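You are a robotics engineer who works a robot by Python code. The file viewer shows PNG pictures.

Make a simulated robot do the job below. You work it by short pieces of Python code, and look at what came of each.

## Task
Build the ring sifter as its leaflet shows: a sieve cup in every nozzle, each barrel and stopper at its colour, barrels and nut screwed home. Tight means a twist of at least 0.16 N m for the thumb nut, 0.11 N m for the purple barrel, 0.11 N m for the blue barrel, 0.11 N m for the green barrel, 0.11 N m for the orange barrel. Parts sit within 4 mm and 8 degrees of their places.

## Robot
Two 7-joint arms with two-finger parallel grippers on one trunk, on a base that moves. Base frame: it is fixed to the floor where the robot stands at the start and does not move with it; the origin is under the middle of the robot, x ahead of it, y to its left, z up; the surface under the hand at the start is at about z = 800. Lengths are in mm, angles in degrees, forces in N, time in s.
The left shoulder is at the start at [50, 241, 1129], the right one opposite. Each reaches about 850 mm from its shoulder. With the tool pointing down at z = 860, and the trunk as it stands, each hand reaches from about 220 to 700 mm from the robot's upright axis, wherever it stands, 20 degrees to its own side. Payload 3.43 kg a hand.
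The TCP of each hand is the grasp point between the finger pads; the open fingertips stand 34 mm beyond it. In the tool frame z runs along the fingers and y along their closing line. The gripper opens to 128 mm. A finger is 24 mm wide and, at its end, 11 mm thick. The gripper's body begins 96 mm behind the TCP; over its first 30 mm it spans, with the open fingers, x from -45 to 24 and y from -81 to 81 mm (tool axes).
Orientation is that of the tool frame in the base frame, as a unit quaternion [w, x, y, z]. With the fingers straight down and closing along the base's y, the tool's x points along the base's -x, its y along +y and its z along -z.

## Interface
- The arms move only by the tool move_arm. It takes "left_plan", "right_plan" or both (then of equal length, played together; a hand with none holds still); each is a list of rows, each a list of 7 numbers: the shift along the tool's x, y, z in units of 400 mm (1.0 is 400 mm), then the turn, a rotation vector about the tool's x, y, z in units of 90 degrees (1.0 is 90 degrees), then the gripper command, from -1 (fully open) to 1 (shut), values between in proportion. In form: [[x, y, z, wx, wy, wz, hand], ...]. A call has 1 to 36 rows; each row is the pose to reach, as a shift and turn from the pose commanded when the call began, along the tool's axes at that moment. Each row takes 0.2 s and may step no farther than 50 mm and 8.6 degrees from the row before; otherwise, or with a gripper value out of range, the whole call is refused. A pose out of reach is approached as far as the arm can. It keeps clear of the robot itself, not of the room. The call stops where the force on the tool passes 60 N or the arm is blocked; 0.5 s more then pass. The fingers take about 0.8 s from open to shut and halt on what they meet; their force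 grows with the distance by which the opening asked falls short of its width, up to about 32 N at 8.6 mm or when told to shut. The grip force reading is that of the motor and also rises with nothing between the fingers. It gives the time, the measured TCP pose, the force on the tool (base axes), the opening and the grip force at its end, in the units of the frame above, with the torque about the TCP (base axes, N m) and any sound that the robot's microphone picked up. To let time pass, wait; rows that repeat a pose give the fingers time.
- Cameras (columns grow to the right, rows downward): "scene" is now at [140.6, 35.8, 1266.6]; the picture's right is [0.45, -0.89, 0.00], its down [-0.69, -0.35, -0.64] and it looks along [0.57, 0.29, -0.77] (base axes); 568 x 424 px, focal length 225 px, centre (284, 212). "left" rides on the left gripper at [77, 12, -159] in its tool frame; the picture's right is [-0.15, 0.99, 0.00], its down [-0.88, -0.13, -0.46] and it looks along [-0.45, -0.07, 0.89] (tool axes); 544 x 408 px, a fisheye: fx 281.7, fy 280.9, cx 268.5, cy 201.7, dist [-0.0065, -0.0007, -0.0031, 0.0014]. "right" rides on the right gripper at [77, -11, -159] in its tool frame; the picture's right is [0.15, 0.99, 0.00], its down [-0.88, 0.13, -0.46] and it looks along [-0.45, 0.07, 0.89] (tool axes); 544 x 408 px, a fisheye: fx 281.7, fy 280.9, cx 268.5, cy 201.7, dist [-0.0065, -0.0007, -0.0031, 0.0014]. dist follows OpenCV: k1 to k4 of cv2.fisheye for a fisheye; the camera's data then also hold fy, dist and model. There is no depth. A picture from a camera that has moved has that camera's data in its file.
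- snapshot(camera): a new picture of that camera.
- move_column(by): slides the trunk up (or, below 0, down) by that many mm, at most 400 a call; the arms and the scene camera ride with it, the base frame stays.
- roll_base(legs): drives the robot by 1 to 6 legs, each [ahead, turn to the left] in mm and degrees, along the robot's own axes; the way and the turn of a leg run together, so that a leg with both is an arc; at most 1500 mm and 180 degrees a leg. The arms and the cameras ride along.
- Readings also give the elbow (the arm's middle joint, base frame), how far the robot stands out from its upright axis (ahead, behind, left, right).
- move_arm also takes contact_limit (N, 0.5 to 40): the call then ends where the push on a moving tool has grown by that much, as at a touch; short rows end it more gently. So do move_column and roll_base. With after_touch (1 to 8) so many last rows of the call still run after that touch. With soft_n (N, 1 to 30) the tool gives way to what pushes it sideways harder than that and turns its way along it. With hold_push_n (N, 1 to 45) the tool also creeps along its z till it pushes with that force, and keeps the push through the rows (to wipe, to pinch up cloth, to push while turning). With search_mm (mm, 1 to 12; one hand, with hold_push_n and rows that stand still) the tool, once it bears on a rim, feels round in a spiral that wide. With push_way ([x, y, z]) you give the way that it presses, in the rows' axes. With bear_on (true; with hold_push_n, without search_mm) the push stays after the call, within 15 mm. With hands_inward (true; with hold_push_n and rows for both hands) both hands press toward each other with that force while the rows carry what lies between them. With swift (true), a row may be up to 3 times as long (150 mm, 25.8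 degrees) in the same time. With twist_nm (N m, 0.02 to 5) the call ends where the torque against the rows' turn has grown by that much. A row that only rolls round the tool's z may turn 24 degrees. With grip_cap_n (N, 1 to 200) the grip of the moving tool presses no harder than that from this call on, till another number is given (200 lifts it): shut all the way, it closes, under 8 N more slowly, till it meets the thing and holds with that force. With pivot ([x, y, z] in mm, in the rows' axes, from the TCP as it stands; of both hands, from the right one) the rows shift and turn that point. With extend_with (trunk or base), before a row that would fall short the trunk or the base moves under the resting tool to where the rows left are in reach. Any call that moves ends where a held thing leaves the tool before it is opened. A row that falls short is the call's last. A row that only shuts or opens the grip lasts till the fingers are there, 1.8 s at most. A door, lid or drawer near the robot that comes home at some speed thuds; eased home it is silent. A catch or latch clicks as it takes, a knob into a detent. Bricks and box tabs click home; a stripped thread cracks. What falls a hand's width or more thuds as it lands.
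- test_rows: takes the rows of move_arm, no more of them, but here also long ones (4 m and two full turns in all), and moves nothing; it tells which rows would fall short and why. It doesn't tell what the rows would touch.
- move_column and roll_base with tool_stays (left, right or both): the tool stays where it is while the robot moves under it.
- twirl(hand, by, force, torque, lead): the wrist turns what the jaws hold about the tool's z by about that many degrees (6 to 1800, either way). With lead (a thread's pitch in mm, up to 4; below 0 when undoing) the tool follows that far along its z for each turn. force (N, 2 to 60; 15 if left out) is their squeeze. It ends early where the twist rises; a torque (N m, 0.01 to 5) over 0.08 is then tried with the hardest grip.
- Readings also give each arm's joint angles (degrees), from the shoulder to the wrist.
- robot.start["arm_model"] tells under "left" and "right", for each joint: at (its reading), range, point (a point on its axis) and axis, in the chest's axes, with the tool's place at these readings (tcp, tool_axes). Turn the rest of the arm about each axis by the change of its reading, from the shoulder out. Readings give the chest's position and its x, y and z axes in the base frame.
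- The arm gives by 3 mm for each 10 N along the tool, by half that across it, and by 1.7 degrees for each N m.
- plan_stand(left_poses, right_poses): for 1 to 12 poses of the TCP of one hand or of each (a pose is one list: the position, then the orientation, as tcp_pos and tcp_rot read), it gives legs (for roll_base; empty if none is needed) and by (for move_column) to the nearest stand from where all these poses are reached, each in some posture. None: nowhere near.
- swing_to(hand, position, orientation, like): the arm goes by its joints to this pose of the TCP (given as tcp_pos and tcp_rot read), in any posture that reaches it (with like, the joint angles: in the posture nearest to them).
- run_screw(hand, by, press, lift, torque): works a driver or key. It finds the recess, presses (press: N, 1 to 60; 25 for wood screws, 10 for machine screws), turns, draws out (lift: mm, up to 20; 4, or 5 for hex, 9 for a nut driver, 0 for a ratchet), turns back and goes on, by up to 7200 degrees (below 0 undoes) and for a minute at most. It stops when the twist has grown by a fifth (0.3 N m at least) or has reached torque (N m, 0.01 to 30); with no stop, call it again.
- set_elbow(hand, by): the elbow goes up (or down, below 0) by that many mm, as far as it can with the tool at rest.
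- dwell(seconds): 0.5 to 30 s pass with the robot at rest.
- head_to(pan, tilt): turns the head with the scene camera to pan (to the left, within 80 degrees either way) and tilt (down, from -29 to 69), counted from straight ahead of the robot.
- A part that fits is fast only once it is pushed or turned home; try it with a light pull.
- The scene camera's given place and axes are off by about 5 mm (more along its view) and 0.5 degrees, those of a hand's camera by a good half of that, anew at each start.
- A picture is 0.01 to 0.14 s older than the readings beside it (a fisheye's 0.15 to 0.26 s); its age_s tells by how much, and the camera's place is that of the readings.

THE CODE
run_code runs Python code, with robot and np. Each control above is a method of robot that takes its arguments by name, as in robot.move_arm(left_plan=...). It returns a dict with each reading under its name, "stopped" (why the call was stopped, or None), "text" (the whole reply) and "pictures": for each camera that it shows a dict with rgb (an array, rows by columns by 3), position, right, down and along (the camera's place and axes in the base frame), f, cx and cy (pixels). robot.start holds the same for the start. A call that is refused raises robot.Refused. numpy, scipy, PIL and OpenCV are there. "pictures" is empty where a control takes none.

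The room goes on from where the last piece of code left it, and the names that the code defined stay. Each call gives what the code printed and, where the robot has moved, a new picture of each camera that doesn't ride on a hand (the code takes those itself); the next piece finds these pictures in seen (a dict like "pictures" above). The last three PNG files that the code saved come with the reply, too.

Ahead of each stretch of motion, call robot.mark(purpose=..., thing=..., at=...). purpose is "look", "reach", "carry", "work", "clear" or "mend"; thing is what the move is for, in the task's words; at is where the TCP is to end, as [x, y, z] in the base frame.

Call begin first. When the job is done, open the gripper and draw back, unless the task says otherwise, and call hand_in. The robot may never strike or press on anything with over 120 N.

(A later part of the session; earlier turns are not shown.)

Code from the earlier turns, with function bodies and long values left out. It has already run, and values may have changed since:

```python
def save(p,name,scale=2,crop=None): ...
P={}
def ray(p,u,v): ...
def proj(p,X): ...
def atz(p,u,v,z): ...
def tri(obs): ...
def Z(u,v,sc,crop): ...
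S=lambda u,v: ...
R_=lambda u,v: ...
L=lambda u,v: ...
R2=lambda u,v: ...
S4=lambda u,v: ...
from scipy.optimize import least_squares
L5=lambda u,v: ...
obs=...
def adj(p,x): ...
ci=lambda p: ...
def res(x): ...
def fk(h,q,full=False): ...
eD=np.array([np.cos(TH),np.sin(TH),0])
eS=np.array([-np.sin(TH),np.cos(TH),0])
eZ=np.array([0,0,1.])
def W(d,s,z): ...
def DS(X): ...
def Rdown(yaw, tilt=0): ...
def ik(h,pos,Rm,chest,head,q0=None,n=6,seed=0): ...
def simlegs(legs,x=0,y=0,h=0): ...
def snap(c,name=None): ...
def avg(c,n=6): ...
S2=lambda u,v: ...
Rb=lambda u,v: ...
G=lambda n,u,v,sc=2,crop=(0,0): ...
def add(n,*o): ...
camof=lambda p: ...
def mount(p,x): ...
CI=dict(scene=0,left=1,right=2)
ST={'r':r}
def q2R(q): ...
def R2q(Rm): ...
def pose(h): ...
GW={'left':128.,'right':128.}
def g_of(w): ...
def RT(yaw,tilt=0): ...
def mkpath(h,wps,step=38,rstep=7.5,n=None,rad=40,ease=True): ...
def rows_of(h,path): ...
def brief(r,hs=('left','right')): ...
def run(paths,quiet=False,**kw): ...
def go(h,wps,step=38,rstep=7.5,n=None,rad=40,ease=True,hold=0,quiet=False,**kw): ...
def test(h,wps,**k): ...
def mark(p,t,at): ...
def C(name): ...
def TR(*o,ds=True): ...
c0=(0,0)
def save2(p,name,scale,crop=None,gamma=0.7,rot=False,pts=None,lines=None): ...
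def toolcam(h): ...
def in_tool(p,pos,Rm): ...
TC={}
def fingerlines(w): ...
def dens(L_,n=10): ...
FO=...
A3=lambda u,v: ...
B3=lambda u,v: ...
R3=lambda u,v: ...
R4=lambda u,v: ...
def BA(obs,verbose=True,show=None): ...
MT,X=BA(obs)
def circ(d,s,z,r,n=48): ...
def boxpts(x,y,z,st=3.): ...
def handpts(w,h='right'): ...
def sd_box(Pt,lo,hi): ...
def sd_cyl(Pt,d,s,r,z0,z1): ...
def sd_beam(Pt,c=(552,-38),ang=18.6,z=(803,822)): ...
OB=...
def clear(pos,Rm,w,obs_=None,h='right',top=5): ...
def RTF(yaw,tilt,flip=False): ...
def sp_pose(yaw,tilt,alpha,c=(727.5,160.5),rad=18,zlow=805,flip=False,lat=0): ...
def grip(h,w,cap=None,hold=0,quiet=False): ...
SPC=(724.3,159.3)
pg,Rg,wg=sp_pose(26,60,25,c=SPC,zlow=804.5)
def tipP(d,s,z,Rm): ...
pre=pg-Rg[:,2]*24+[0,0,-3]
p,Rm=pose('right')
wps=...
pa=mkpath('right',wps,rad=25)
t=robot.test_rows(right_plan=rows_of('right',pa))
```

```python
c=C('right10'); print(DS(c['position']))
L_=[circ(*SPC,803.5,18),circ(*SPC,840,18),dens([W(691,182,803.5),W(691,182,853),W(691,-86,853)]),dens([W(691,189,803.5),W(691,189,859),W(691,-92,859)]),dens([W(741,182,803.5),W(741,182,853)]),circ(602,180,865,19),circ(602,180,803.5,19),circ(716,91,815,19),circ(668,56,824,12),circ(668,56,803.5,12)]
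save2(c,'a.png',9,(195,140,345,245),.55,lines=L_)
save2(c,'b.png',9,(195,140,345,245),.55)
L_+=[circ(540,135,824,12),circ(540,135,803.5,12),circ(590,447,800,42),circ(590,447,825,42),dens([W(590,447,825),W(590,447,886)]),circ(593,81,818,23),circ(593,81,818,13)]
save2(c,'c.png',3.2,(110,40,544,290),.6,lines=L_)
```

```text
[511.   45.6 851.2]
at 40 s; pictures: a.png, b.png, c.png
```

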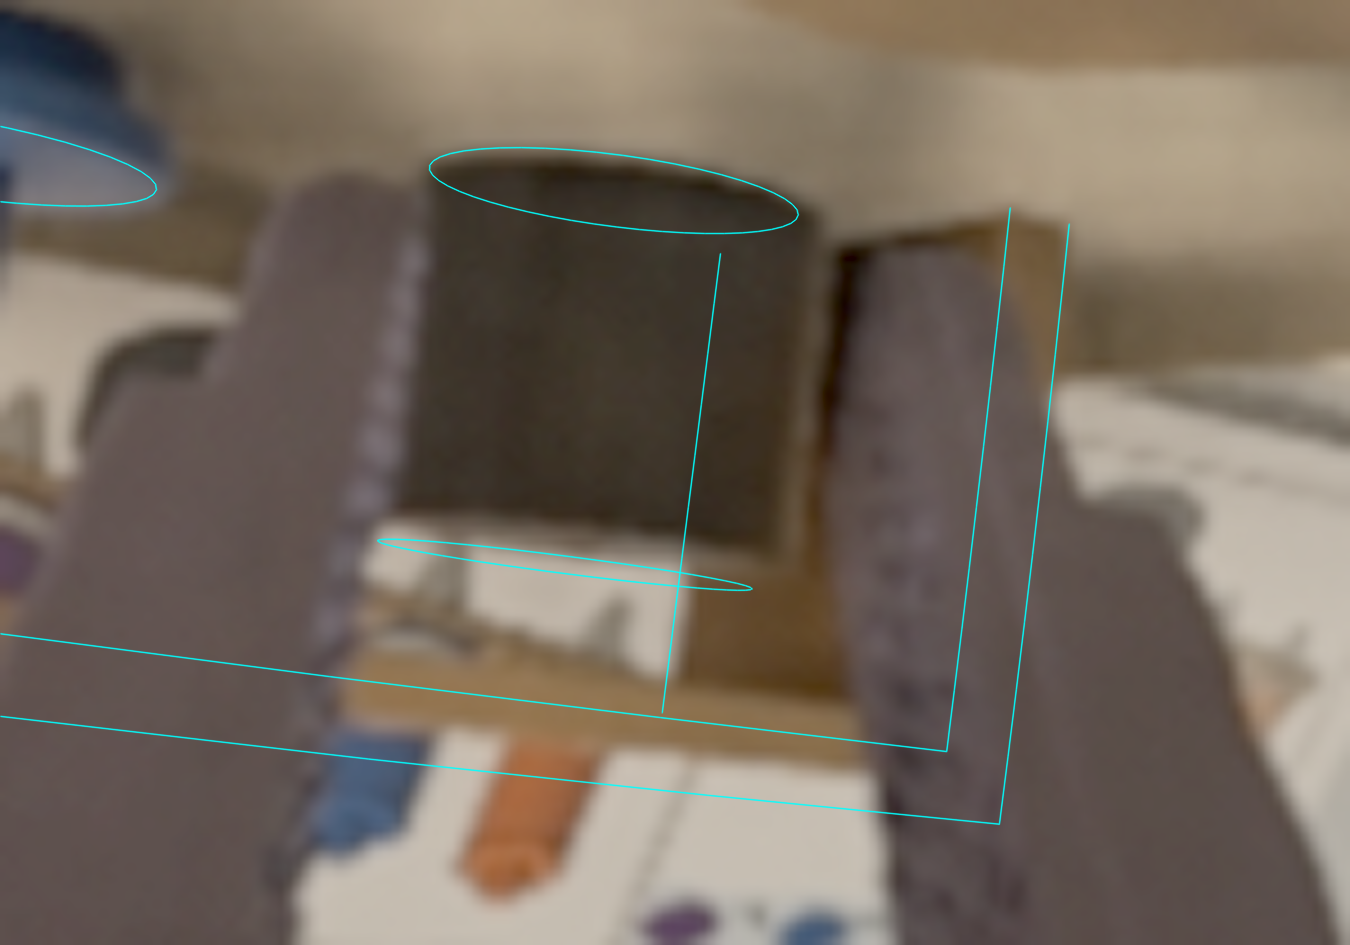

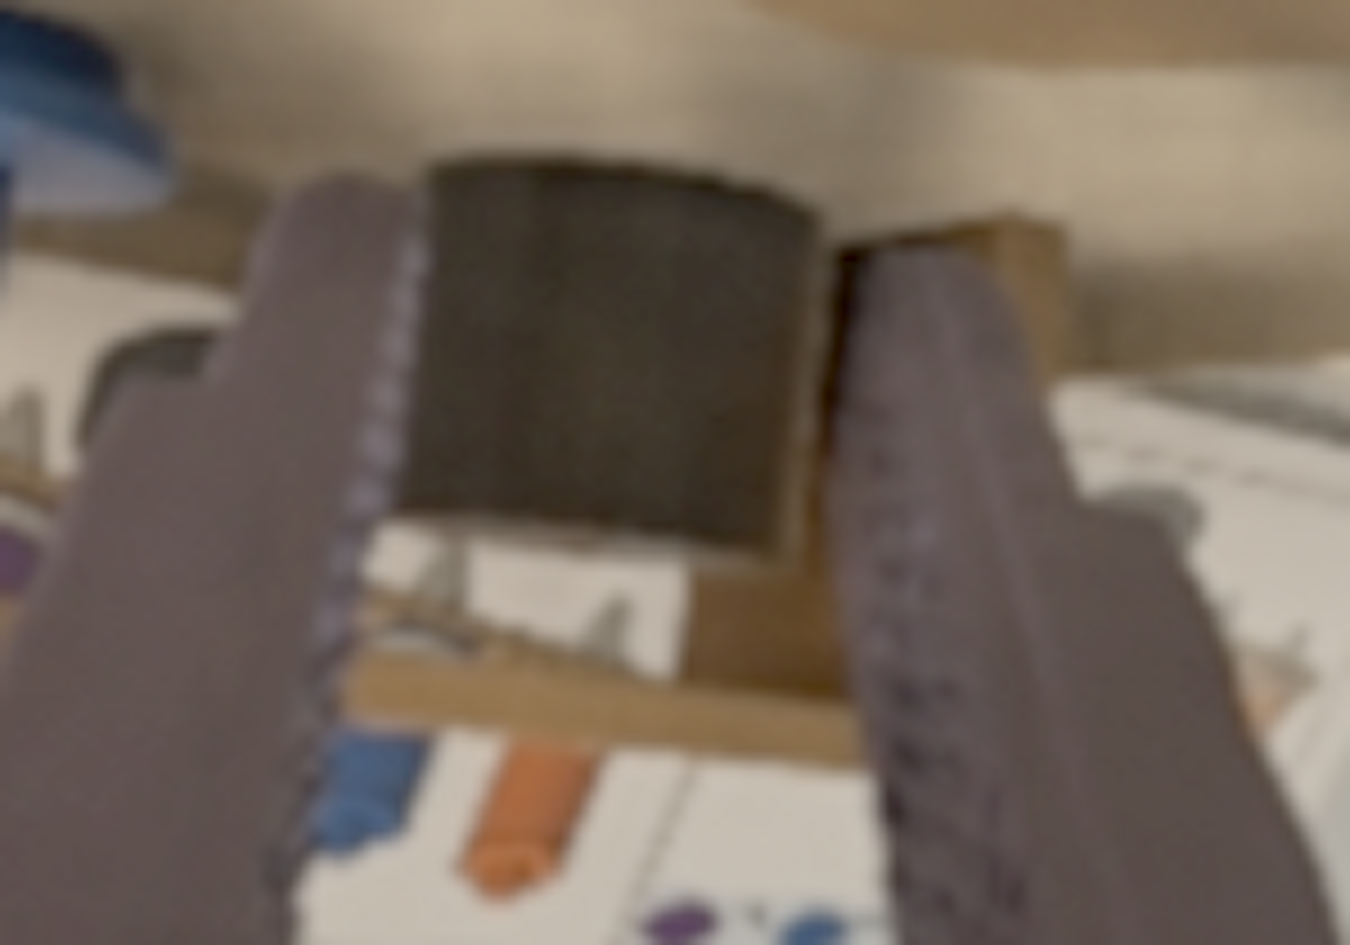

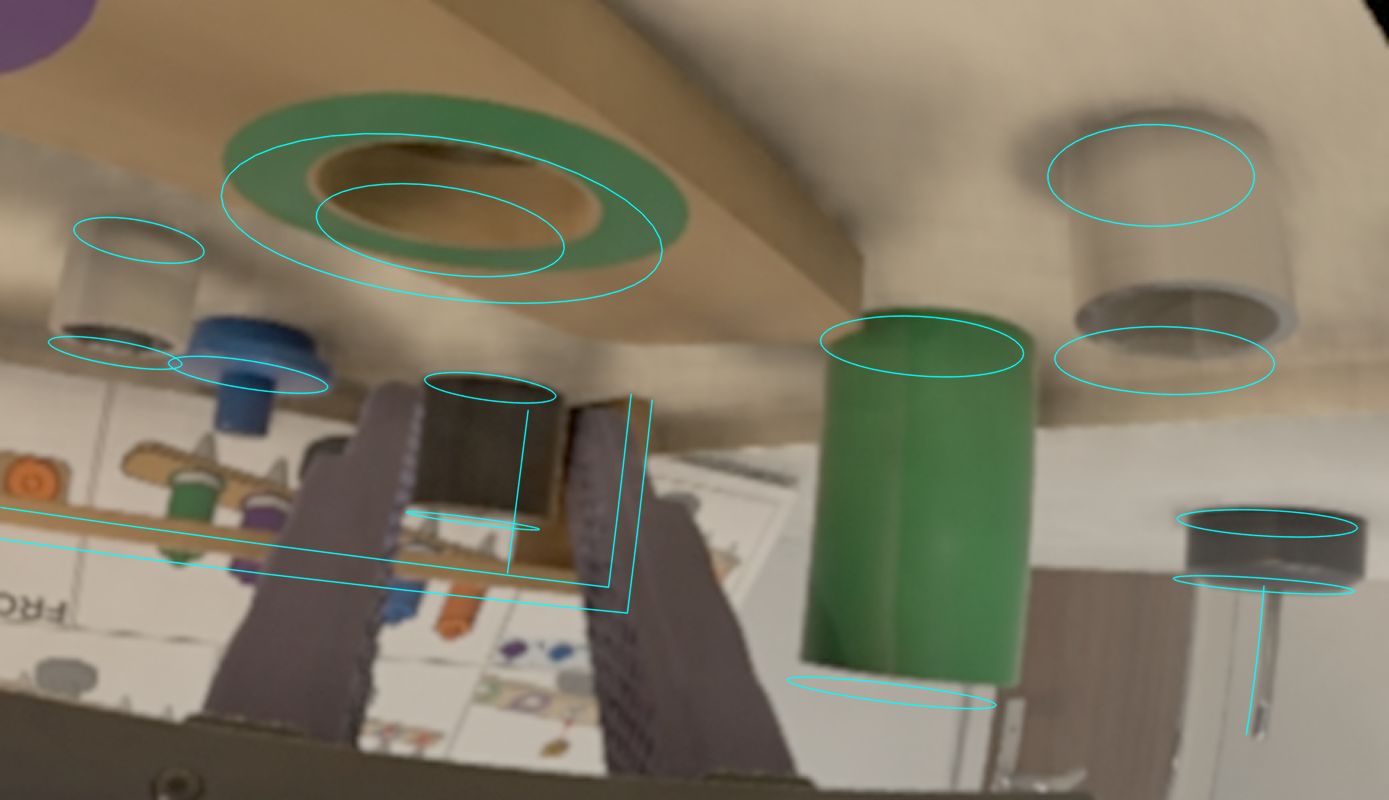

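```python
from scipy.ndimage import map_coordinates, gaussian_filter
def rays(p,uv):
    uv=np.atleast_2d(uv); x=(uv[:,0]-p['cx'])/p['f']; y=(uv[:,1]-p['cy'])/p.get('fy',p['f'])
    if p.get('model')=='fisheye':
        td=np.maximum(np.hypot(x,y),1e-9); k=p['dist']; t=td.copy()
        for _ in range(8): t=td/(1+k[0]*t**2+k[1]*t**4+k[2]*t**6+k[3]*t**8)
        s=np.sin(t)/td; d=np.stack([x*s,y*s,np.cos(t)],1)
    else:
        d=np.stack([x,y,np.ones_like(x)],1); d/=np.linalg.norm(d,axis=1)[:,None]
    return d@np.stack([p['right'],p['down'],p['along']])
def onz(p,uv,z):
    d=rays(p,uv); return p['position']+d*((z-p['position'][2])/d[:,2])[:,None]
def edges(p,cen,r,k=4,n=48,arc=None,thr=3,sign=0):
    """cen base xyz; returns edge pixels and px-per-mm along the radius"""
    a=np.linspace(0,2*np.pi,n,endpoint=False) if arc is None else np.concatenate([np.radians(np.linspace(a0,a1,max(3,int(n*(a1-a0)/360)))) for a0,a1 in arc])
    u=np.cos(a)[:,None]*eD+np.sin(a)[:,None]*eS; tg=-np.sin(a)[:,None]*eD+np.cos(a)[:,None]*eS
    a0=proj(p,cen+u*r); t=proj(p,cen+u*r+tg*.5)-a0; t/=np.linalg.norm(t,axis=1)[:,None]; nn=np.stack([t[:,1],-t[:,0]],1)
    sc=np.sum((proj(p,cen+u*(r+.5))-a0)*2*nn,1); nn*=np.sign(sc)[:,None]; sc=np.abs(sc)
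    im=gaussian_filter(np.sqrt(p['rgb'].astype(float)/255)*255,(.6,.6,0)); s=np.arange(-k-.5,k+.51,.125)
    xy=a0[:,None]+nn[:,None]*s[None,:,None]
    v=np.stack([map_coordinates(im[:,:,c],[xy[...,1],xy[...,0]],order=3,mode='nearest') for c in range(3)],-1)
    dv=v[:,8:]-v[:,:-8]; g=np.linalg.norm(dv,axis=2) if sign==0 else sign*dv.sum(2)/1.73; sm=s[4:-4]
    j=np.argmax(g,1); ok=(j>0)&(j<len(sm)-1)&(g[np.arange(len(j)),j]>thr)&(a0[:,0]>3)&(a0[:,0]<im.shape[1]-4)&(a0[:,1]>3)&(a0[:,1]<im.shape[0]-4)
    return (a0+nn*sm[j][:,None])[ok],sc[ok]
def fitcirc(p,cen,r,k=(5,2.5,1.5),free_r=False,**kw):
    cen=np.array(cen,float)
    for kk in k:
        uv,sc=edges(p,cen,r,kk,**kw)
        Xp=onz(p,uv,cen[2])
        f=lambda x:(np.hypot(Xp[:,0]-x[0],Xp[:,1]-x[1])-(x[2] if free_r else r))*sc
        s=least_squares(f,[cen[0],cen[1],r],loss='cauchy',f_scale=.5); cen[:2]=s.x[:2]
        if free_r: r=s.x[2]
    res=f(s.x); good=np.abs(res)<1.0
    return cen,r,uv[good],sc[good],(int(good.sum()),len(good),round(float(np.std(res[good])),2))
def showfit(p,name,uvs,scale=2.5,crop=None,gamma=.7,lines=None):
    pts=np.concatenate([onz(p,uv,800 if p['position'][2]>810 else 0) for uv in uvs]); 
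    pts=p['position']+rays(p,np.concatenate(uvs))*100
    save2(p,name,scale,crop,gamma,pts=pts,lines=lines)
CO={}
CIRC=dict(gring=(593,81,815,23.5),pring=(572,19,815,23.5),bring=(523,-124,815,23.5),gbar=(601,180,862,19),pbar=(483,175,862,19),gin=(601,180,862,16),pin=(483,175,862,16))
todo={'right3':['gring','pring','gbar','gin'],'right4':['gring','pring','bring'],'right6':['gring','pring','bring'],'right7':['gring','gbar','gin'],'right9':['pring','pbar','pin'],'right10':['gring','pring'],'right2':['gring','pring','gin','pin']}
for v,ns in todo.items():
    c=C(v)
    for n in ns:
        d,s,z,rr=CIRC[n]
        cen,r_,uv,sc,info=fitcirc(c,W(d,s,z),rr,k=(4,2.5,1.5,1.5) if n[1:]!='in' else (2.5,1.5,1.5),free_r=True,n=64)
        CO[v,n]=(uv,sc); print(v,n,DS(cen),round(r_,2),info)
for v,f in(('right10','a.png'),('right3','b.png'),('right9','c.png')): showfit(C(v),f,[CO[k][0] for k in CO if k[0]==v])
```

```text
right3 gring [593.3  80.9 815. ] 23.5 (64, 64, 0.2)
right3 pring [572.5  17.2 815. ] 23.99 (64, 64, 0.22)
right3 gbar [602.8 180.8 862. ] 19.77 (58, 59, 0.22)
right3 gin [603.6 181.4 862. ] 16.23 (50, 50, 0.09)
right4 gring [591.4  83.5 815. ] 23.08 (55, 56, 0.2)
right4 pring [569.   21.8 815. ] 23.53 (56, 56, 0.18)
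right4 bring [ 522.3 -124.7  815. ] 19.38 (33, 44, 0.47)
right6 gring [590.1  82.6 815. ] 23.58 (58, 58, 0.3)
right6 pring [567.1  20.4 815. ] 24.05 (58, 58, 0.23)
right6 bring [ 520.1 -125.9  815. ] 20.51 (33, 40, 0.47)
right7 gring [591.4  79.9 815. ] 23.57 (64, 64, 0.16)
right7 gbar [601.6 179.9 862. ] 19.63 (62, 64, 0.32)
right7 gin [601.7 180.1 862. ] 16.19 (64, 64, 0.2)
right9 pring [574.7  16.5 815. ] 23.77 (64, 64, 0.4)
right9 pbar [483.4 176.2 862. ] 18.0 (42, 48, 0.41)
right9 pin [482.9 175.5 862. ] 15.69 (16, 20, 0.57)
right10 gring [591.   79.1 815. ] 21.9 (42, 45, 0.49)
right10 pring [570.2  16.  815. ] 25.78 (20, 24, 0.46)
right2 gring [595.2  76.5 815. ] 22.95 (64, 64, 0.17)
right2 pring [574.2  12.7 815. ] 23.4 (61, 62, 0.28)
right2 gin [605.5 176.  862. ] 15.87 (63, 64, 0.25)
right2 pin [484.8 172.8 862. ] 16.68 (59, 62, 0.34)
at 40 s; pictures: a.png, b.png, c.png
```

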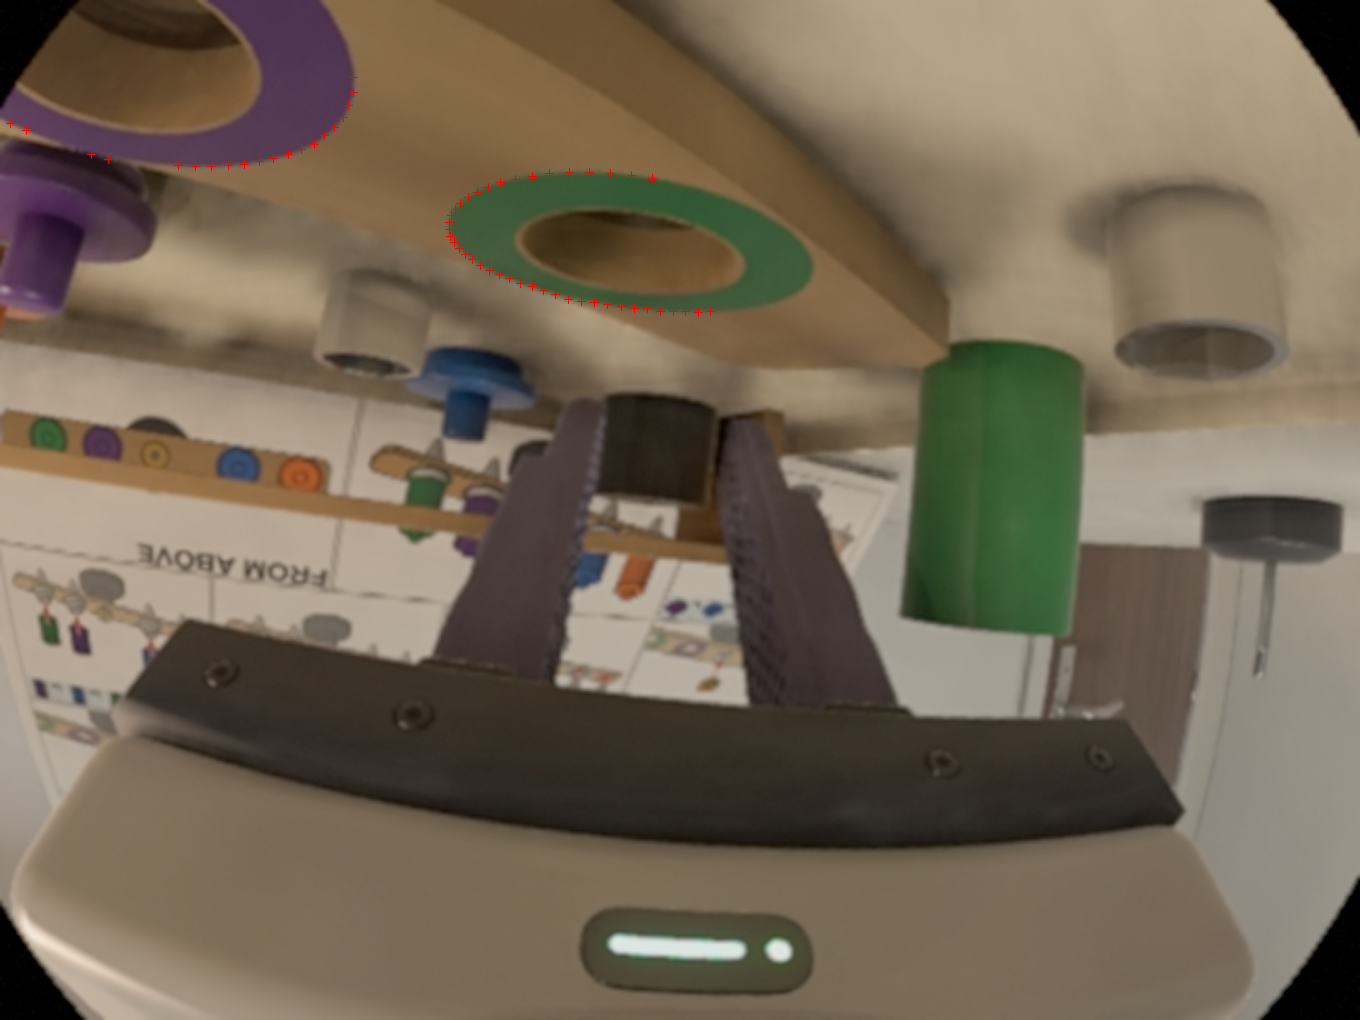

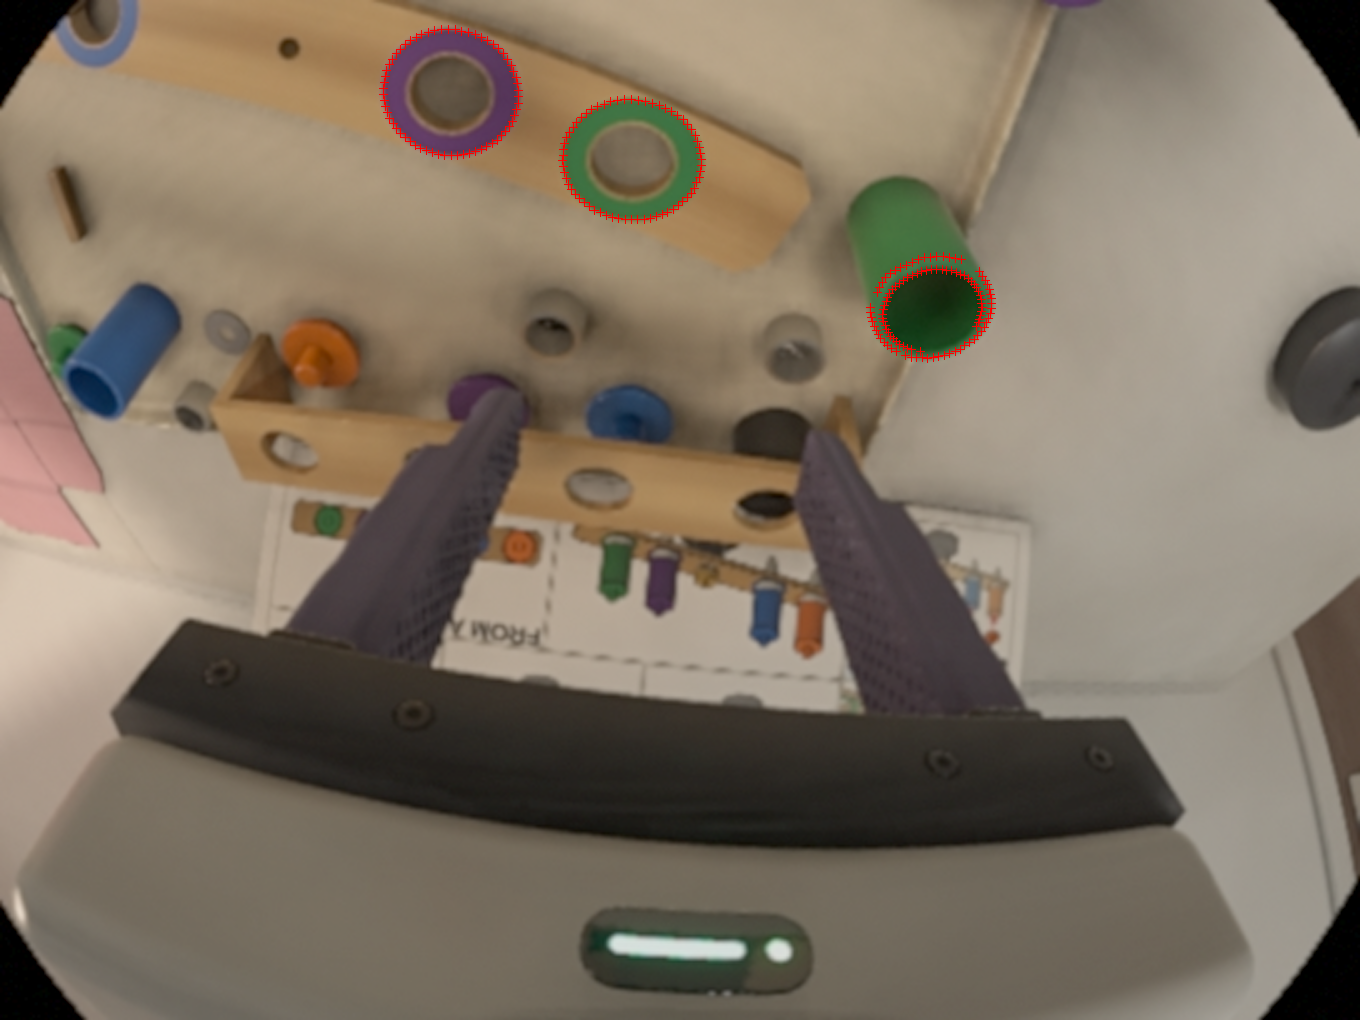

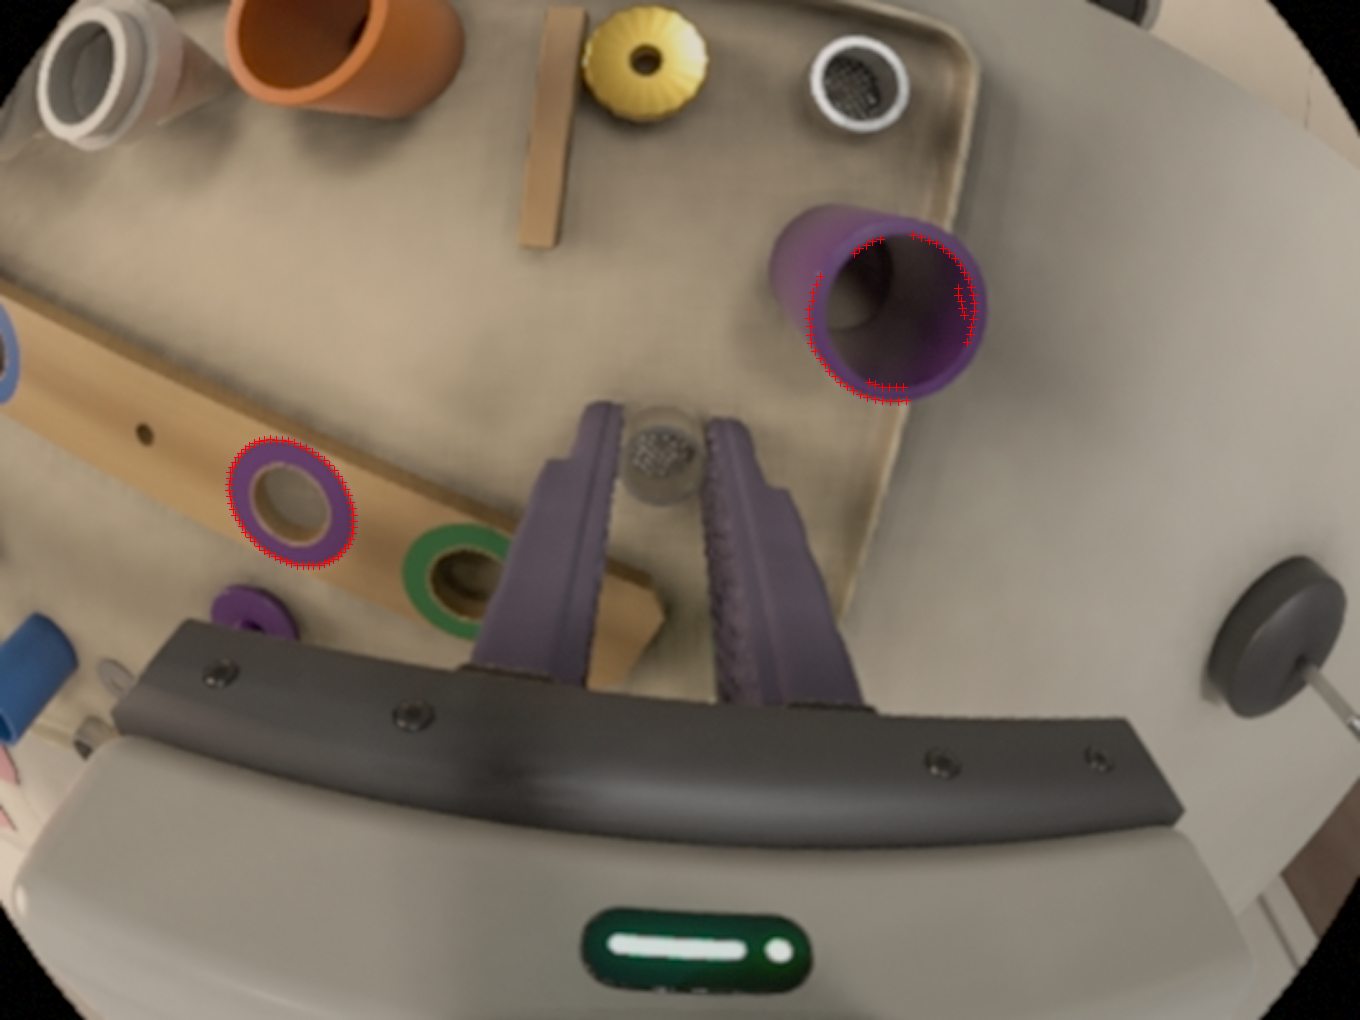

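```python
def line_edges(p,a,b,k=2.5,n=12):
    a=np.array(a,float);b=np.array(b,float); t=(b-a)/np.linalg.norm(b-a); nn=np.array([t[1],-t[0]])
    a0=a+np.linspace(.08,.92,n)[:,None]*(b-a); im=gaussian_filter(np.sqrt(p['rgb'].astype(float)/255)*255,(.6,.6,0)); s=np.arange(-k-.5,k+.51,.125)
    xy=a0[:,None]+nn[None,None]*s[None,:,None]
    v=np.stack([map_coordinates(im[:,:,c],[xy[...,1],xy[...,0]],order=3) for c in range(3)],-1)
    g=np.linalg.norm(v[:,8:]-v[:,:-8],axis=2); return a0+nn*s[4:-4][np.argmax(g,1)][:,None]
z25=lambda u,v:Z(u,v,2.5,c0)
VL=[('right10',line_edges(P['right10'],z25(918,430),z25(902,612))),('right10',line_edges(P['right10'],z25(1085,372),z25(1073,632)))]
# hand-picked edge points of the green ring and barrel in the low view
CO['right10','gring']=(np.r_[CO['right10','gring'][0],line_edges(P['right10'],z25(800,243),z25(812,268),2,3),line_edges(P['right10'],z25(700,190),z25(770,220),3,3),line_edges(P['right10'],z25(760,305),z25(805,285),3,3)],None)
for k in [k for k in CO if k[1] in('bring','pbar') or k==('right9','pin')]: del CO[k]
def circBA(CO,VL,PO,cam='right',prior=None):
    cn=sorted({k[1] for k in CO}); vs=sorted({k[0] for k in CO}|{v for v,_ in VL}|{o[0] for os_ in PO.values() for o in os_}); pn=list(PO)
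    n0=10; n1=n0+6*len(vs); n2=n1+4*len(cn)
    def cm(x,v):
        q=mount(P[v],x[:6]+x[n0+6*vs.index(v):n0+6+6*vs.index(v)]); q['f']=q['f']*(1+x[6]/100); q['fy']=q['fy']*(1+x[6]/100); return q
    def res(x,parts=False):
        cs={v:cm(x,v) for v in vs}; R_={}
        for (v,n),(uv,_) in CO.items():
            d,s,z,rr=x[n1+4*cn.index(n):n1+4+4*cn.index(n)]; Xp=onz(cs[v],uv,z); cen=W(d,s,z); u=Xp-cen; L_=np.linalg.norm(u,axis=1)[:,None]; u/=L_
            a=proj(cs[v],cen+u*rr); t=proj(cs[v],cen+u*rr+np.cross(eZ,u)*.3)-a; t/=np.linalg.norm(t,axis=1)[:,None]
            R_[v,n]=((uv-a)[:,0]*t[:,1]-(uv-a)[:,1]*t[:,0])/0.3*np.sqrt(12/len(uv))
        for i,(v,uv) in enumerate(VL):
            d=rays(cs[v],uv); az=np.arctan2(d[:,1],d[:,0]); R_[v,i]=(az-az.mean())*281*np.hypot(d[:,0],d[:,1])/0.3
        for j,n in enumerate(pn):
            R_[n]=np.concatenate([(proj(cs[v],x[n2+3*j:n2+3*j+3])[0]-uv)/.5 for v,uv in PO[n]])
        q=mount(TC[cam],x[:6]); q['f']=q['f']*(1+x[6]/100); q['fy']=q['fy']*(1+x[6]/100)
        R_['f']=np.concatenate([(proj(q,[np.sign(xx)*(12+x[9]),sg*(w/2+x[7]),34+x[8]])[0]-uv)/0.5 for h,w,sg,xx,uv in FO if h==cam])
        R_['p']=np.r_[x[:n0]/[3,3,3,.6,.6,.6,.5,2,2,1],x[n0:n1]/np.tile([.7,.7,.7,.15,.15,.15],len(vs))]
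        return R_ if parts else np.concatenate(list(R_.values()))
    x0=np.r_[MT[CI[cam]],np.zeros(n1-6),np.concatenate([CIRC[n] for n in cn]),np.concatenate([tri([(C(v),)+tuple(uv) for v,uv in PO[n]])[0] for n in pn]) if pn else []]
    s=least_squares(res,x0,loss='soft_l1',max_nfev=30); x=s.x
    print('mount',x[:n0].round(2))
    for i,v in enumerate(vs): print(v,x[n0+6*i:n0+6*i+6].round(2))
    for i,n in enumerate(cn): print(n,x[n1+4*i:n1+4*i+4].round(2))
    for j,n in enumerate(pn): print(n,DS(x[n2+3*j:n2+3*j+3]))
    print({k:round(float(np.sqrt(np.mean(v**2))),2) for k,v in res(x,True).items()})
    return x,{v:cm(x,v) for v in vs}
PO={}
name_of={id(p):k for k,p in P.items()}
for n in ['hole','cup2','rh2','rh3','rh4','washer','nut','cup','stud']:
    o=[(name_of[id(p)],(u,v)) for p,u,v in obs[n] if name_of[id(p)].startswith('right') and name_of[id(p)]!='right0']
    PO[n]=o
PO['hole'].append(('right9',z25(145,434)));PO['nut'].append(('right9',z25(646,60)));PO['cup'].append(('right9',z25(859,84)));PO['stud'].append(('right10',z25(1259,677)))
PO['cup2']+= [('right7',Z(78,472,5,(140,60))),('right10',z25(369,364))]
PO['rh1']=[('right7',Z(592,890,5,(140,60))),('right2',Rb(452,999)[1:]),('right3',A3(898,792)[1:])]
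xb,CS=circBA(CO,VL,PO)
```

```text
mount [ 3.37 -6.61  4.3  -0.98 -0.18  0.49  0.84  0.61  1.64 -0.53]
right10 [-0.59  0.93  0.2  -0.48  0.02  0.11]
right2 [ 0.27 -0.47 -0.51  0.13 -0.07 -0.01]
right3 [ 0.55 -1.17  0.05  0.3   0.01  0.39]
right4 [ 0.09 -0.68 -2.13  0.05  0.04 -0.05]
right6 [ 0.49  0.21  0.84 -0.06 -0.11 -0.13]
right7 [-0.37  1.26  0.29 -0.04  0.06  0.24]
right9 [ 0.67  0.21  0.53 -0.22  0.31 -0.05]
gbar [603.94 179.92 858.69  19.22]
gin [603.98 179.9  859.78  15.71]
gring [593.83  83.07 813.04  22.86]
pin [486.21 175.73 854.33  16.56]
pring [572.35  22.29 813.52  23.05]
hole [552.6 -34.2 814.3]
cup2 [668.6  58.5 820. ]
rh2 [717.3  83.3 853. ]
rh3 [717.8  13.2 851.8]
rh4 [717.6 -55.4 851.5]
washer [ 690.6 -104.8  805.3]
nut [436.9 119.4 814.7]
cup [433.7 170.8 816.3]
stud [589.9 442.2 889.8]
rh1 [716.9 153.1 854.4]
{('right3', 'gring'): 0.33, ('right3', 'pring'): 0.31, ('right3', 'gbar'): 0.44, ('right3', 'gin'): 0.2, ('right4', 'gring'): 0.27, ('right4', 'pring'): 0.21, ('right6', 'gring'): 0.39, ('right6', 'pring'): 0.32, ('right7', 'gring'): 0.2, ('right7', 'gbar'): 0.51, ('right7', 'gin'): 0.28, ('right9', 'pring'): 0.37, ('right10', 'gring'): 0.7, ('right10', 'pring'): 0.88, ('right2', 'gring'): 0.32, ('right2', 'pring'): 0.46, ('right2', 'gin'): 0.4, ('right2', 'pin'): 0.53, ('right10', 0): 0.84, ('right10', 1): 4.09, 'hole': 0.14, 'cup2': 1.99, 'rh2': 0.18, 'rh3': 0.12, 'rh4': 0.35, 'washer': 0.47, 'nut': 0.74, 'cup': 0.39, 'stud': 0.13, 'rh1': 0.45, 'f': 0.86, 'p': 1.19}
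at 40 s; pictures: none, as the robot has not moved
```

```python
VL=VL[:1]+[('right10',np.array([z25(1084,380),z25(1081,450),z25(1078,530),z25(1073.5,620)]))]
PO['cup2']=PO['cup2'][:-1]
xb,CS=circBA(CO,VL,PO)
c=CS['right10']
SPC=(723.5,160)
L_=[circ(*SPC,803.5,19),circ(*SPC,835.5,19),dens([W(692,182,803.5),W(692,182,849),W(692,-86,849)]),dens([W(692,188,803.5),W(692,188,854),W(692,-92,854)]),dens([W(742,182,803.5),W(742,182,849)]),circ(604,180,859.5,19.2),circ(604,180,803.5,19.2),circ(716,91,815,19),circ(668,58,820,12),circ(668,58,803.5,12)]
save2(c,'a.png',9,(195,140,345,245),.55,lines=L_)
L_+=[circ(540,135,820,12),circ(540,135,803.5,12),circ(590,443,800,42),circ(590,443,825,42),dens([W(590,443,825),W(590,443,889)]),circ(593.8,83,813.3,23)]
save2(c,'c.png',3.2,(110,40,544,290),.6,lines=L_)
save2(CS['right7'],'b.png',8,(200,170,340,280),.55,lines=L_+[circ(*SPC,835.5,3.5)])
```

```text
mount [ 3.17 -6.66  4.11 -0.96 -0.12  0.47  0.96  0.64  1.85 -0.53]
right10 [-0.55  0.75  0.28 -0.62  0.08  0.04]
right2 [ 0.24 -0.47 -0.65  0.18 -0.13 -0.02]
right3 [ 0.54 -1.12  0.1   0.33 -0.01  0.4 ]
right4 [ 0.06 -0.7  -2.11  0.04  0.06 -0.  ]
right6 [ 0.62  0.27  0.96 -0.06 -0.1  -0.11]
right7 [-0.43  1.19  0.3  -0.04  0.03  0.26]
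right9 [ 0.72  0.22  0.46 -0.23  0.26 -0.05]
gbar [603.8  179.71 858.72  19.21]
gin [603.84 179.7  859.8   15.7 ]
gring [593.72  82.99 813.11  22.83]
pin [504.47 131.11 761.51  20.33]
pring [572.3   22.28 813.64  23.03]
hole [552.6 -34.1 814.4]
cup2 [669.3  57.5 817.8]
rh2 [717.3  83.3 852.8]
rh3 [717.7  13.2 851.6]
rh4 [717.6 -55.4 851.3]
washer [ 690.7 -104.8  805. ]
nut [436.9 119.2 815. ]
cup [433.7 170.6 816.5]
stud [589.4 441.8 889.6]
rh1 [716.7 153.  854.2]
{('right3', 'gring'): 0.32, ('right3', 'pring'): 0.29, ('right3', 'gbar'): 0.44, ('right3', 'gin'): 0.19, ('right4', 'gring'): 0.27, ('right4', 'pring'): 0.19, ('right6', 'gring'): 0.39, ('right6', 'pring'): 0.32, ('right7', 'gring'): 0.2, ('right7', 'gbar'): 0.51, ('right7', 'gin'): 0.28, ('right9', 'pring'): 0.37, ('right10', 'gring'): 0.58, ('right10', 'pring'): 0.89, ('right2', 'gring'): 0.32, ('right2', 'pring'): 0.45, ('right2', 'gin'): 0.4, ('right2', 'pin'): 0.53, ('right10', 0): 0.94, ('right10', 1): 4.69, 'hole': 0.13, 'cup2': 0.46, 'rh2': 0.17, 'rh3': 0.14, 'rh4': 0.31, 'washer': 0.46, 'nut': 0.69, 'cup': 0.36, 'stud': 0.06, 'rh1': 0.48, 'f': 0.83, 'p': 1.26}
at 40 s; pictures: a.png, c.png, b.png
```

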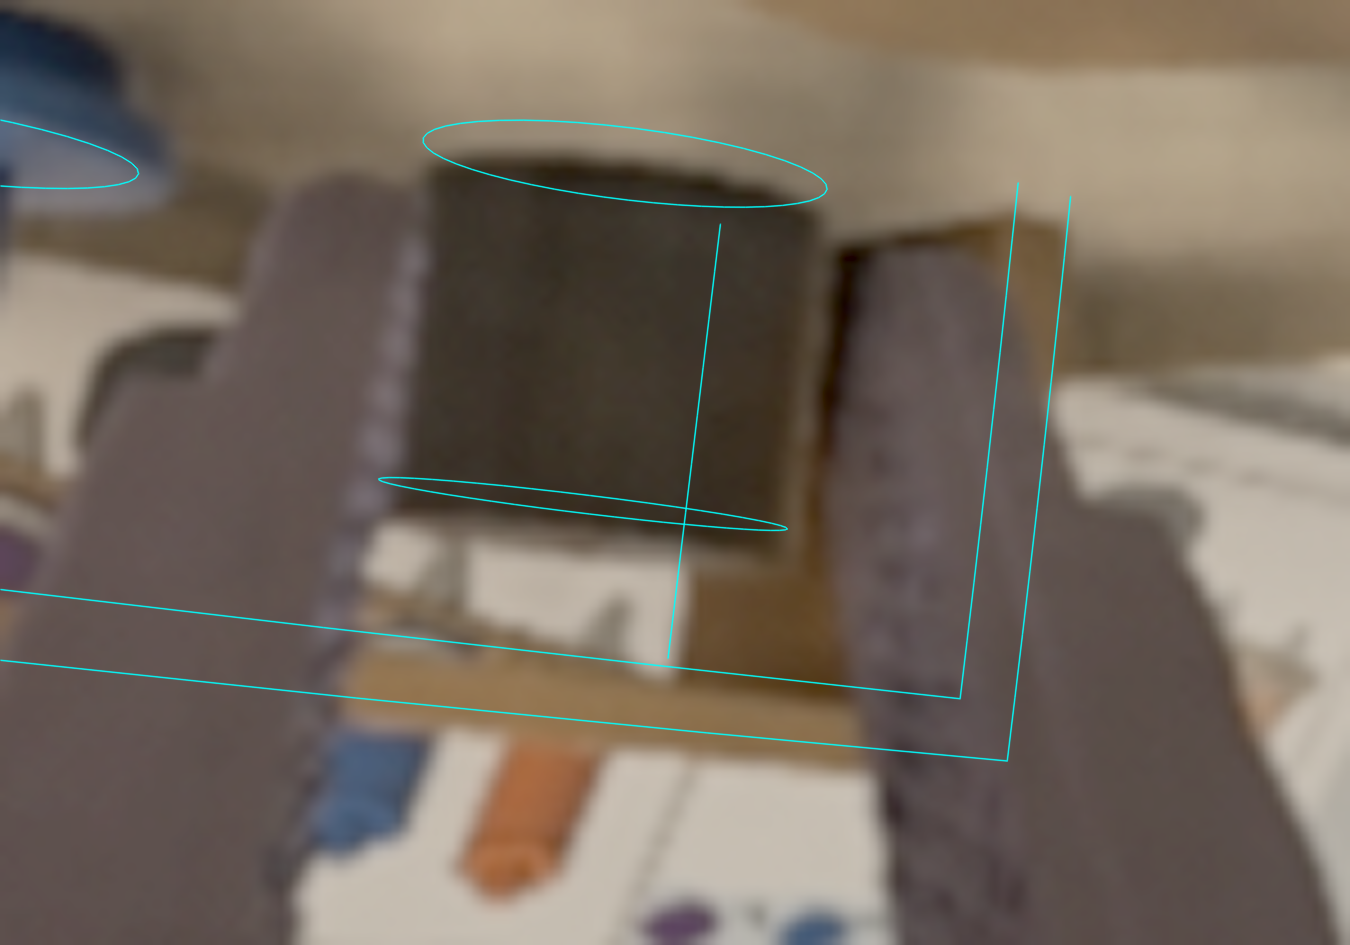

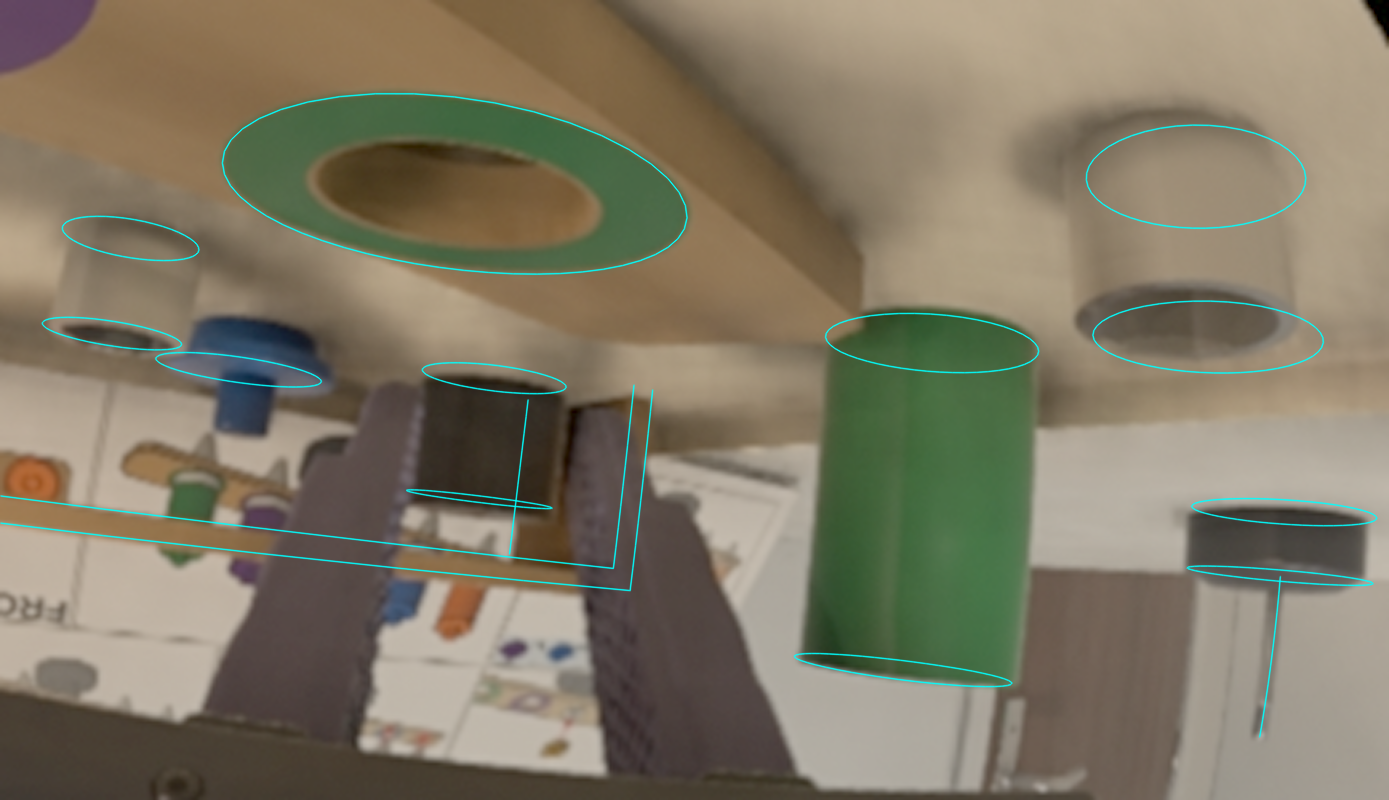

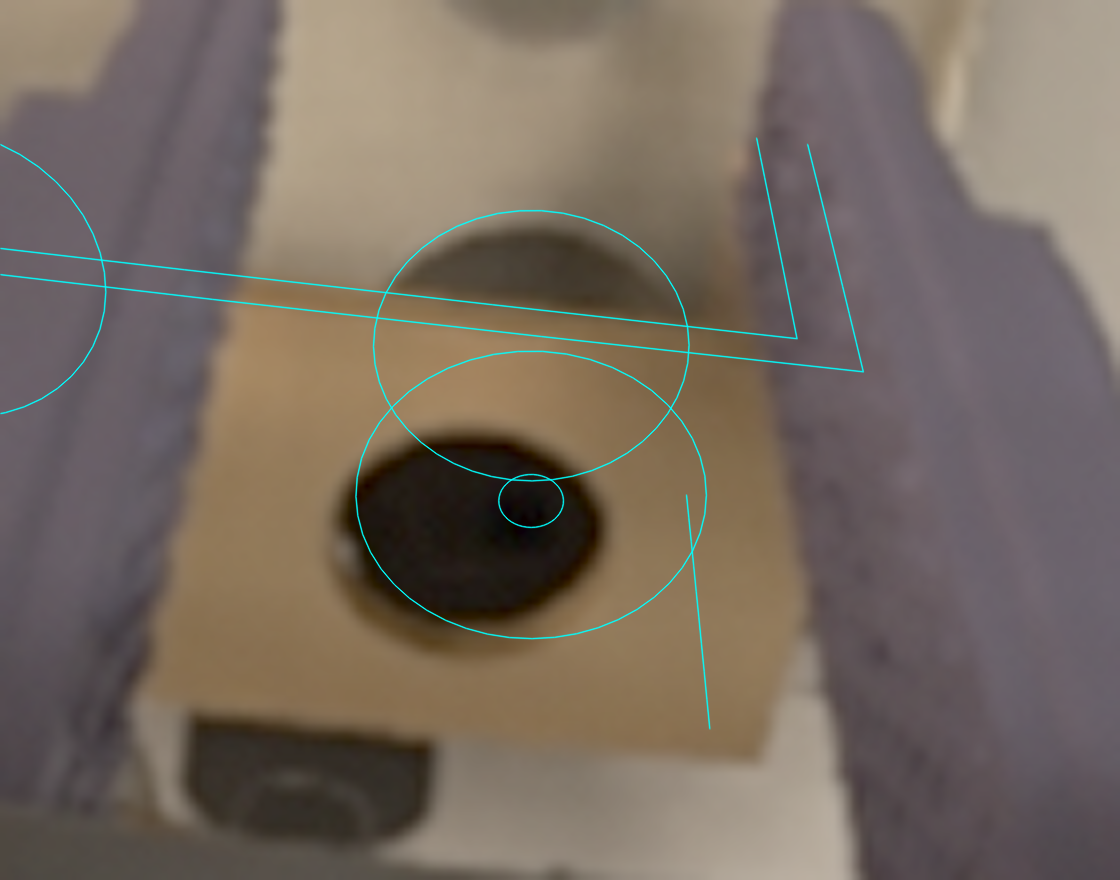

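```python
MT[2]=xb[:6]; FS={'right':1+xb[6]/100,'left':1.,'scene':1.}
def C(name):
    cam=name.rstrip('0123456789_'); q=mount(P[name],MT[CI[cam]]); q['f']=q['f']*FS[cam]
    if 'fy' in q: q['fy']=q['fy']*FS[cam]
    return q
c=C('right10'); o=DS(c['position'])
def azline(u,v):
    d=rays(c,[Z(u,v,9,(195,140))])[0]; return np.arctan2(d@eS,d@eD)
aL=azline(820,240); aR=azline(428,178); am=(aL+aR)/2
for dd in(723,725,727):
    rng=(dd-o[0])/np.cos(am); print('spacer',dd,round(o[1]+rng*np.sin(am),1),'r',round(rng*np.sin((aL-aR)/2),1))
print('leg front inner/outer at d=692',[round(o[1]+(692-o[0])*np.tan(azline(u,v)),1) for u,v in[(1012,220),(1066,235)]],'back inner at 742',round(o[1]+(742-o[0])*np.tan(azline(686,600)),1))
def zat(u,v,dd):
    d=rays(c,[Z(u,v,9,(195,140))])[0]; return DS(c['position']+d*(dd-o[0])/(d@eD))
print('plate under',zat(400,655,692),zat(800,700,692),'top',zat(450,732,692),zat(800,765,692),'leg foot',zat(1012,217,692),'spacer foot',zat(620,160,708))
print(DS(atz(C('right7'),*Z(530,229,8,(200,170)),803.5)),DS(atz(C('right7'),*Z(530,305,8,(200,170)),848)))
```

```text
spacer 723 160.0 r 18.5
spacer 725 161.0 r 18.7
spacer 727 162.1 r 18.9
leg front inner/outer at d=692 [np.float64(181.7), np.float64(187.9)] back inner at 742 183.0
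plate under [692.  128.9 847.6] [692.  165.4 847.6] top [692.  133.9 853.1] [692.  166.2 852.9] leg foot [692.  181.7 803.4] spacer foot [708. 151. 803.]
[705.6 157.8 803.5] [690.6 156.  848. ]
at 40 s; pictures: none, as the robot has not moved
```

```python
def TCm(h):
    q=mount(TC[h],MT[CI[h]]); q['f']=q['f']*FS[h]; q['fy']=q['fy']*FS[h]; return q
q=TCm('right')
for n,(u,v) in dict(tipin=(408,432),tipout=(318,432),stepin=(258,585),stepout=(203,590),tipin2=(660,475),tipout2=(750,482),stepin2=(822,662),stepout2=(878,675),far=(100,830)).items():
    d=rays(q,[Z(u,v,7,(190,100))])[0]; print(n,(q['position']+d*(11.5-q['position'][0])/d[0]).round(1))
print(DS(ST['r']['right_elbow']))
OB['plate']=lambda p:sd_box(p,(691,-92,847.6),(742,188,853));OB['leg']=lambda p:sd_box(p,(691,182,803),(742,188,848))
OB['beam']=lambda p:sd_beam(p,(552.6,-34.5),19.4,(803,814)); OB['gbar']=lambda p:sd_cyl(p,604,180,19.3,803,860);OB['obar']=lambda p:sd_cyl(p,435,47,19.3,803,860);OB['cup2']=lambda p:sd_cyl(p,669,58,12,803,820)
SPC=(724.5,160.7)
for yaw,tilt,al in[(23,61,32),(25,63,28),(26,64,27),(27,65,25)]:
    p,Rm,w=sp_pose(yaw,tilt,al,c=SPC,rad=18.7,zlow=804); print(yaw,tilt,al,round(w,1),clear(p,Rm,w+1,top=7))
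```

```text
tipin [ 11.5 -13.4  36.8]
tipout [ 11.5 -22.2  33.7]
stepin [ 11.5 -23.2  -3.8]
stepout [ 11.5 -27.4  -6.1]
tipin2 [11.5 12.3 33.7]
tipout2 [11.5 21.6 35.2]
stepin2 [11.5 24.  -5.1]
stepout2 [11.5 28.7 -6.2]
far [ 11.5 -28.4 -44. ]
[ 395.5 -192.1 1128.5]
23 61 32 31.7 [(-0.1, 'fR', 'plate'), (-0.0, 'fL', 'leg'), (0.5, 'fL', 'floor'), (0.5, 'fR', 'floor'), (10.1, 'fL', 'plate'), (11.2, 'fL', 'gbar'), (12.0, 'cam', 'floor')]
25 63 28 33.0 [(-0.5, 'fR', 'plate'), (-0.4, 'fL', 'leg'), (0.5, 'fL', 'floor'), (0.5, 'fR', 'floor'), (4.8, 'cam', 'floor'), (10.4, 'fL', 'plate'), (12.6, 'fR', 'bstop')]
26 64 27 33.3 [(-0.4, 'fR', 'plate'), (-0.3, 'fL', 'leg'), (0.5, 'fL', 'floor'), (0.5, 'fR', 'floor'), (1.1, 'cam', 'floor'), (10.6, 'fL', 'plate'), (11.8, 'fR', 'bstop')]
27 65 25 33.9 [(-2.5, 'cam', 'floor'), (-0.6, 'fR', 'plate'), (-0.5, 'fL', 'leg'), (0.5, 'fL', 'floor'), (0.5, 'fR', 'floor'), (9.3, 'cam', 'beam'), (10.8, 'fL', 'plate')]
at 40 s; pictures: none, as the robot has not moved
```

```python
pg,Rg,wg=sp_pose(25,63,28,c=SPC,rad=18.7,zlow=804.5)
fw=np.cos(np.radians(25))*eD+np.sin(np.radians(25))*eS
mark('reach','black spacer under the rack',pg)
r=go('right',[(pg-fw*13+[0,0,1.5],Rg,None),(pg,Rg,None)],step=4,rstep=1.5,rad=4,contact_limit=2.5)
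print('target',DS(pg))
P['right11']=avg('right',3); save2(C('right11'),'a.png',9,(195,130,345,250),.55)
P['scene11']=avg('scene',2); save2(C('scene11'),'b.png',8,(285,160,445,270),.7)
```

```text
right DS [683.  141.1 831.3] yaw 24.8 tilt 62.5 F [-1.2, -0.7, 0.3]  T [0.04, 0.01, 0.01] w 34.8 ff 0.0 q [68.0, 89.1, -114.7, 129.5, -28.1, -44.2, 111.5]
t 41.9 stopped: None | ["right joints allow a turn about the tool's z of: [60.0, -280.0]"]
target [684.2 141.9 830.6]
at 42 s; pictures: scene, a.png, b.png
```

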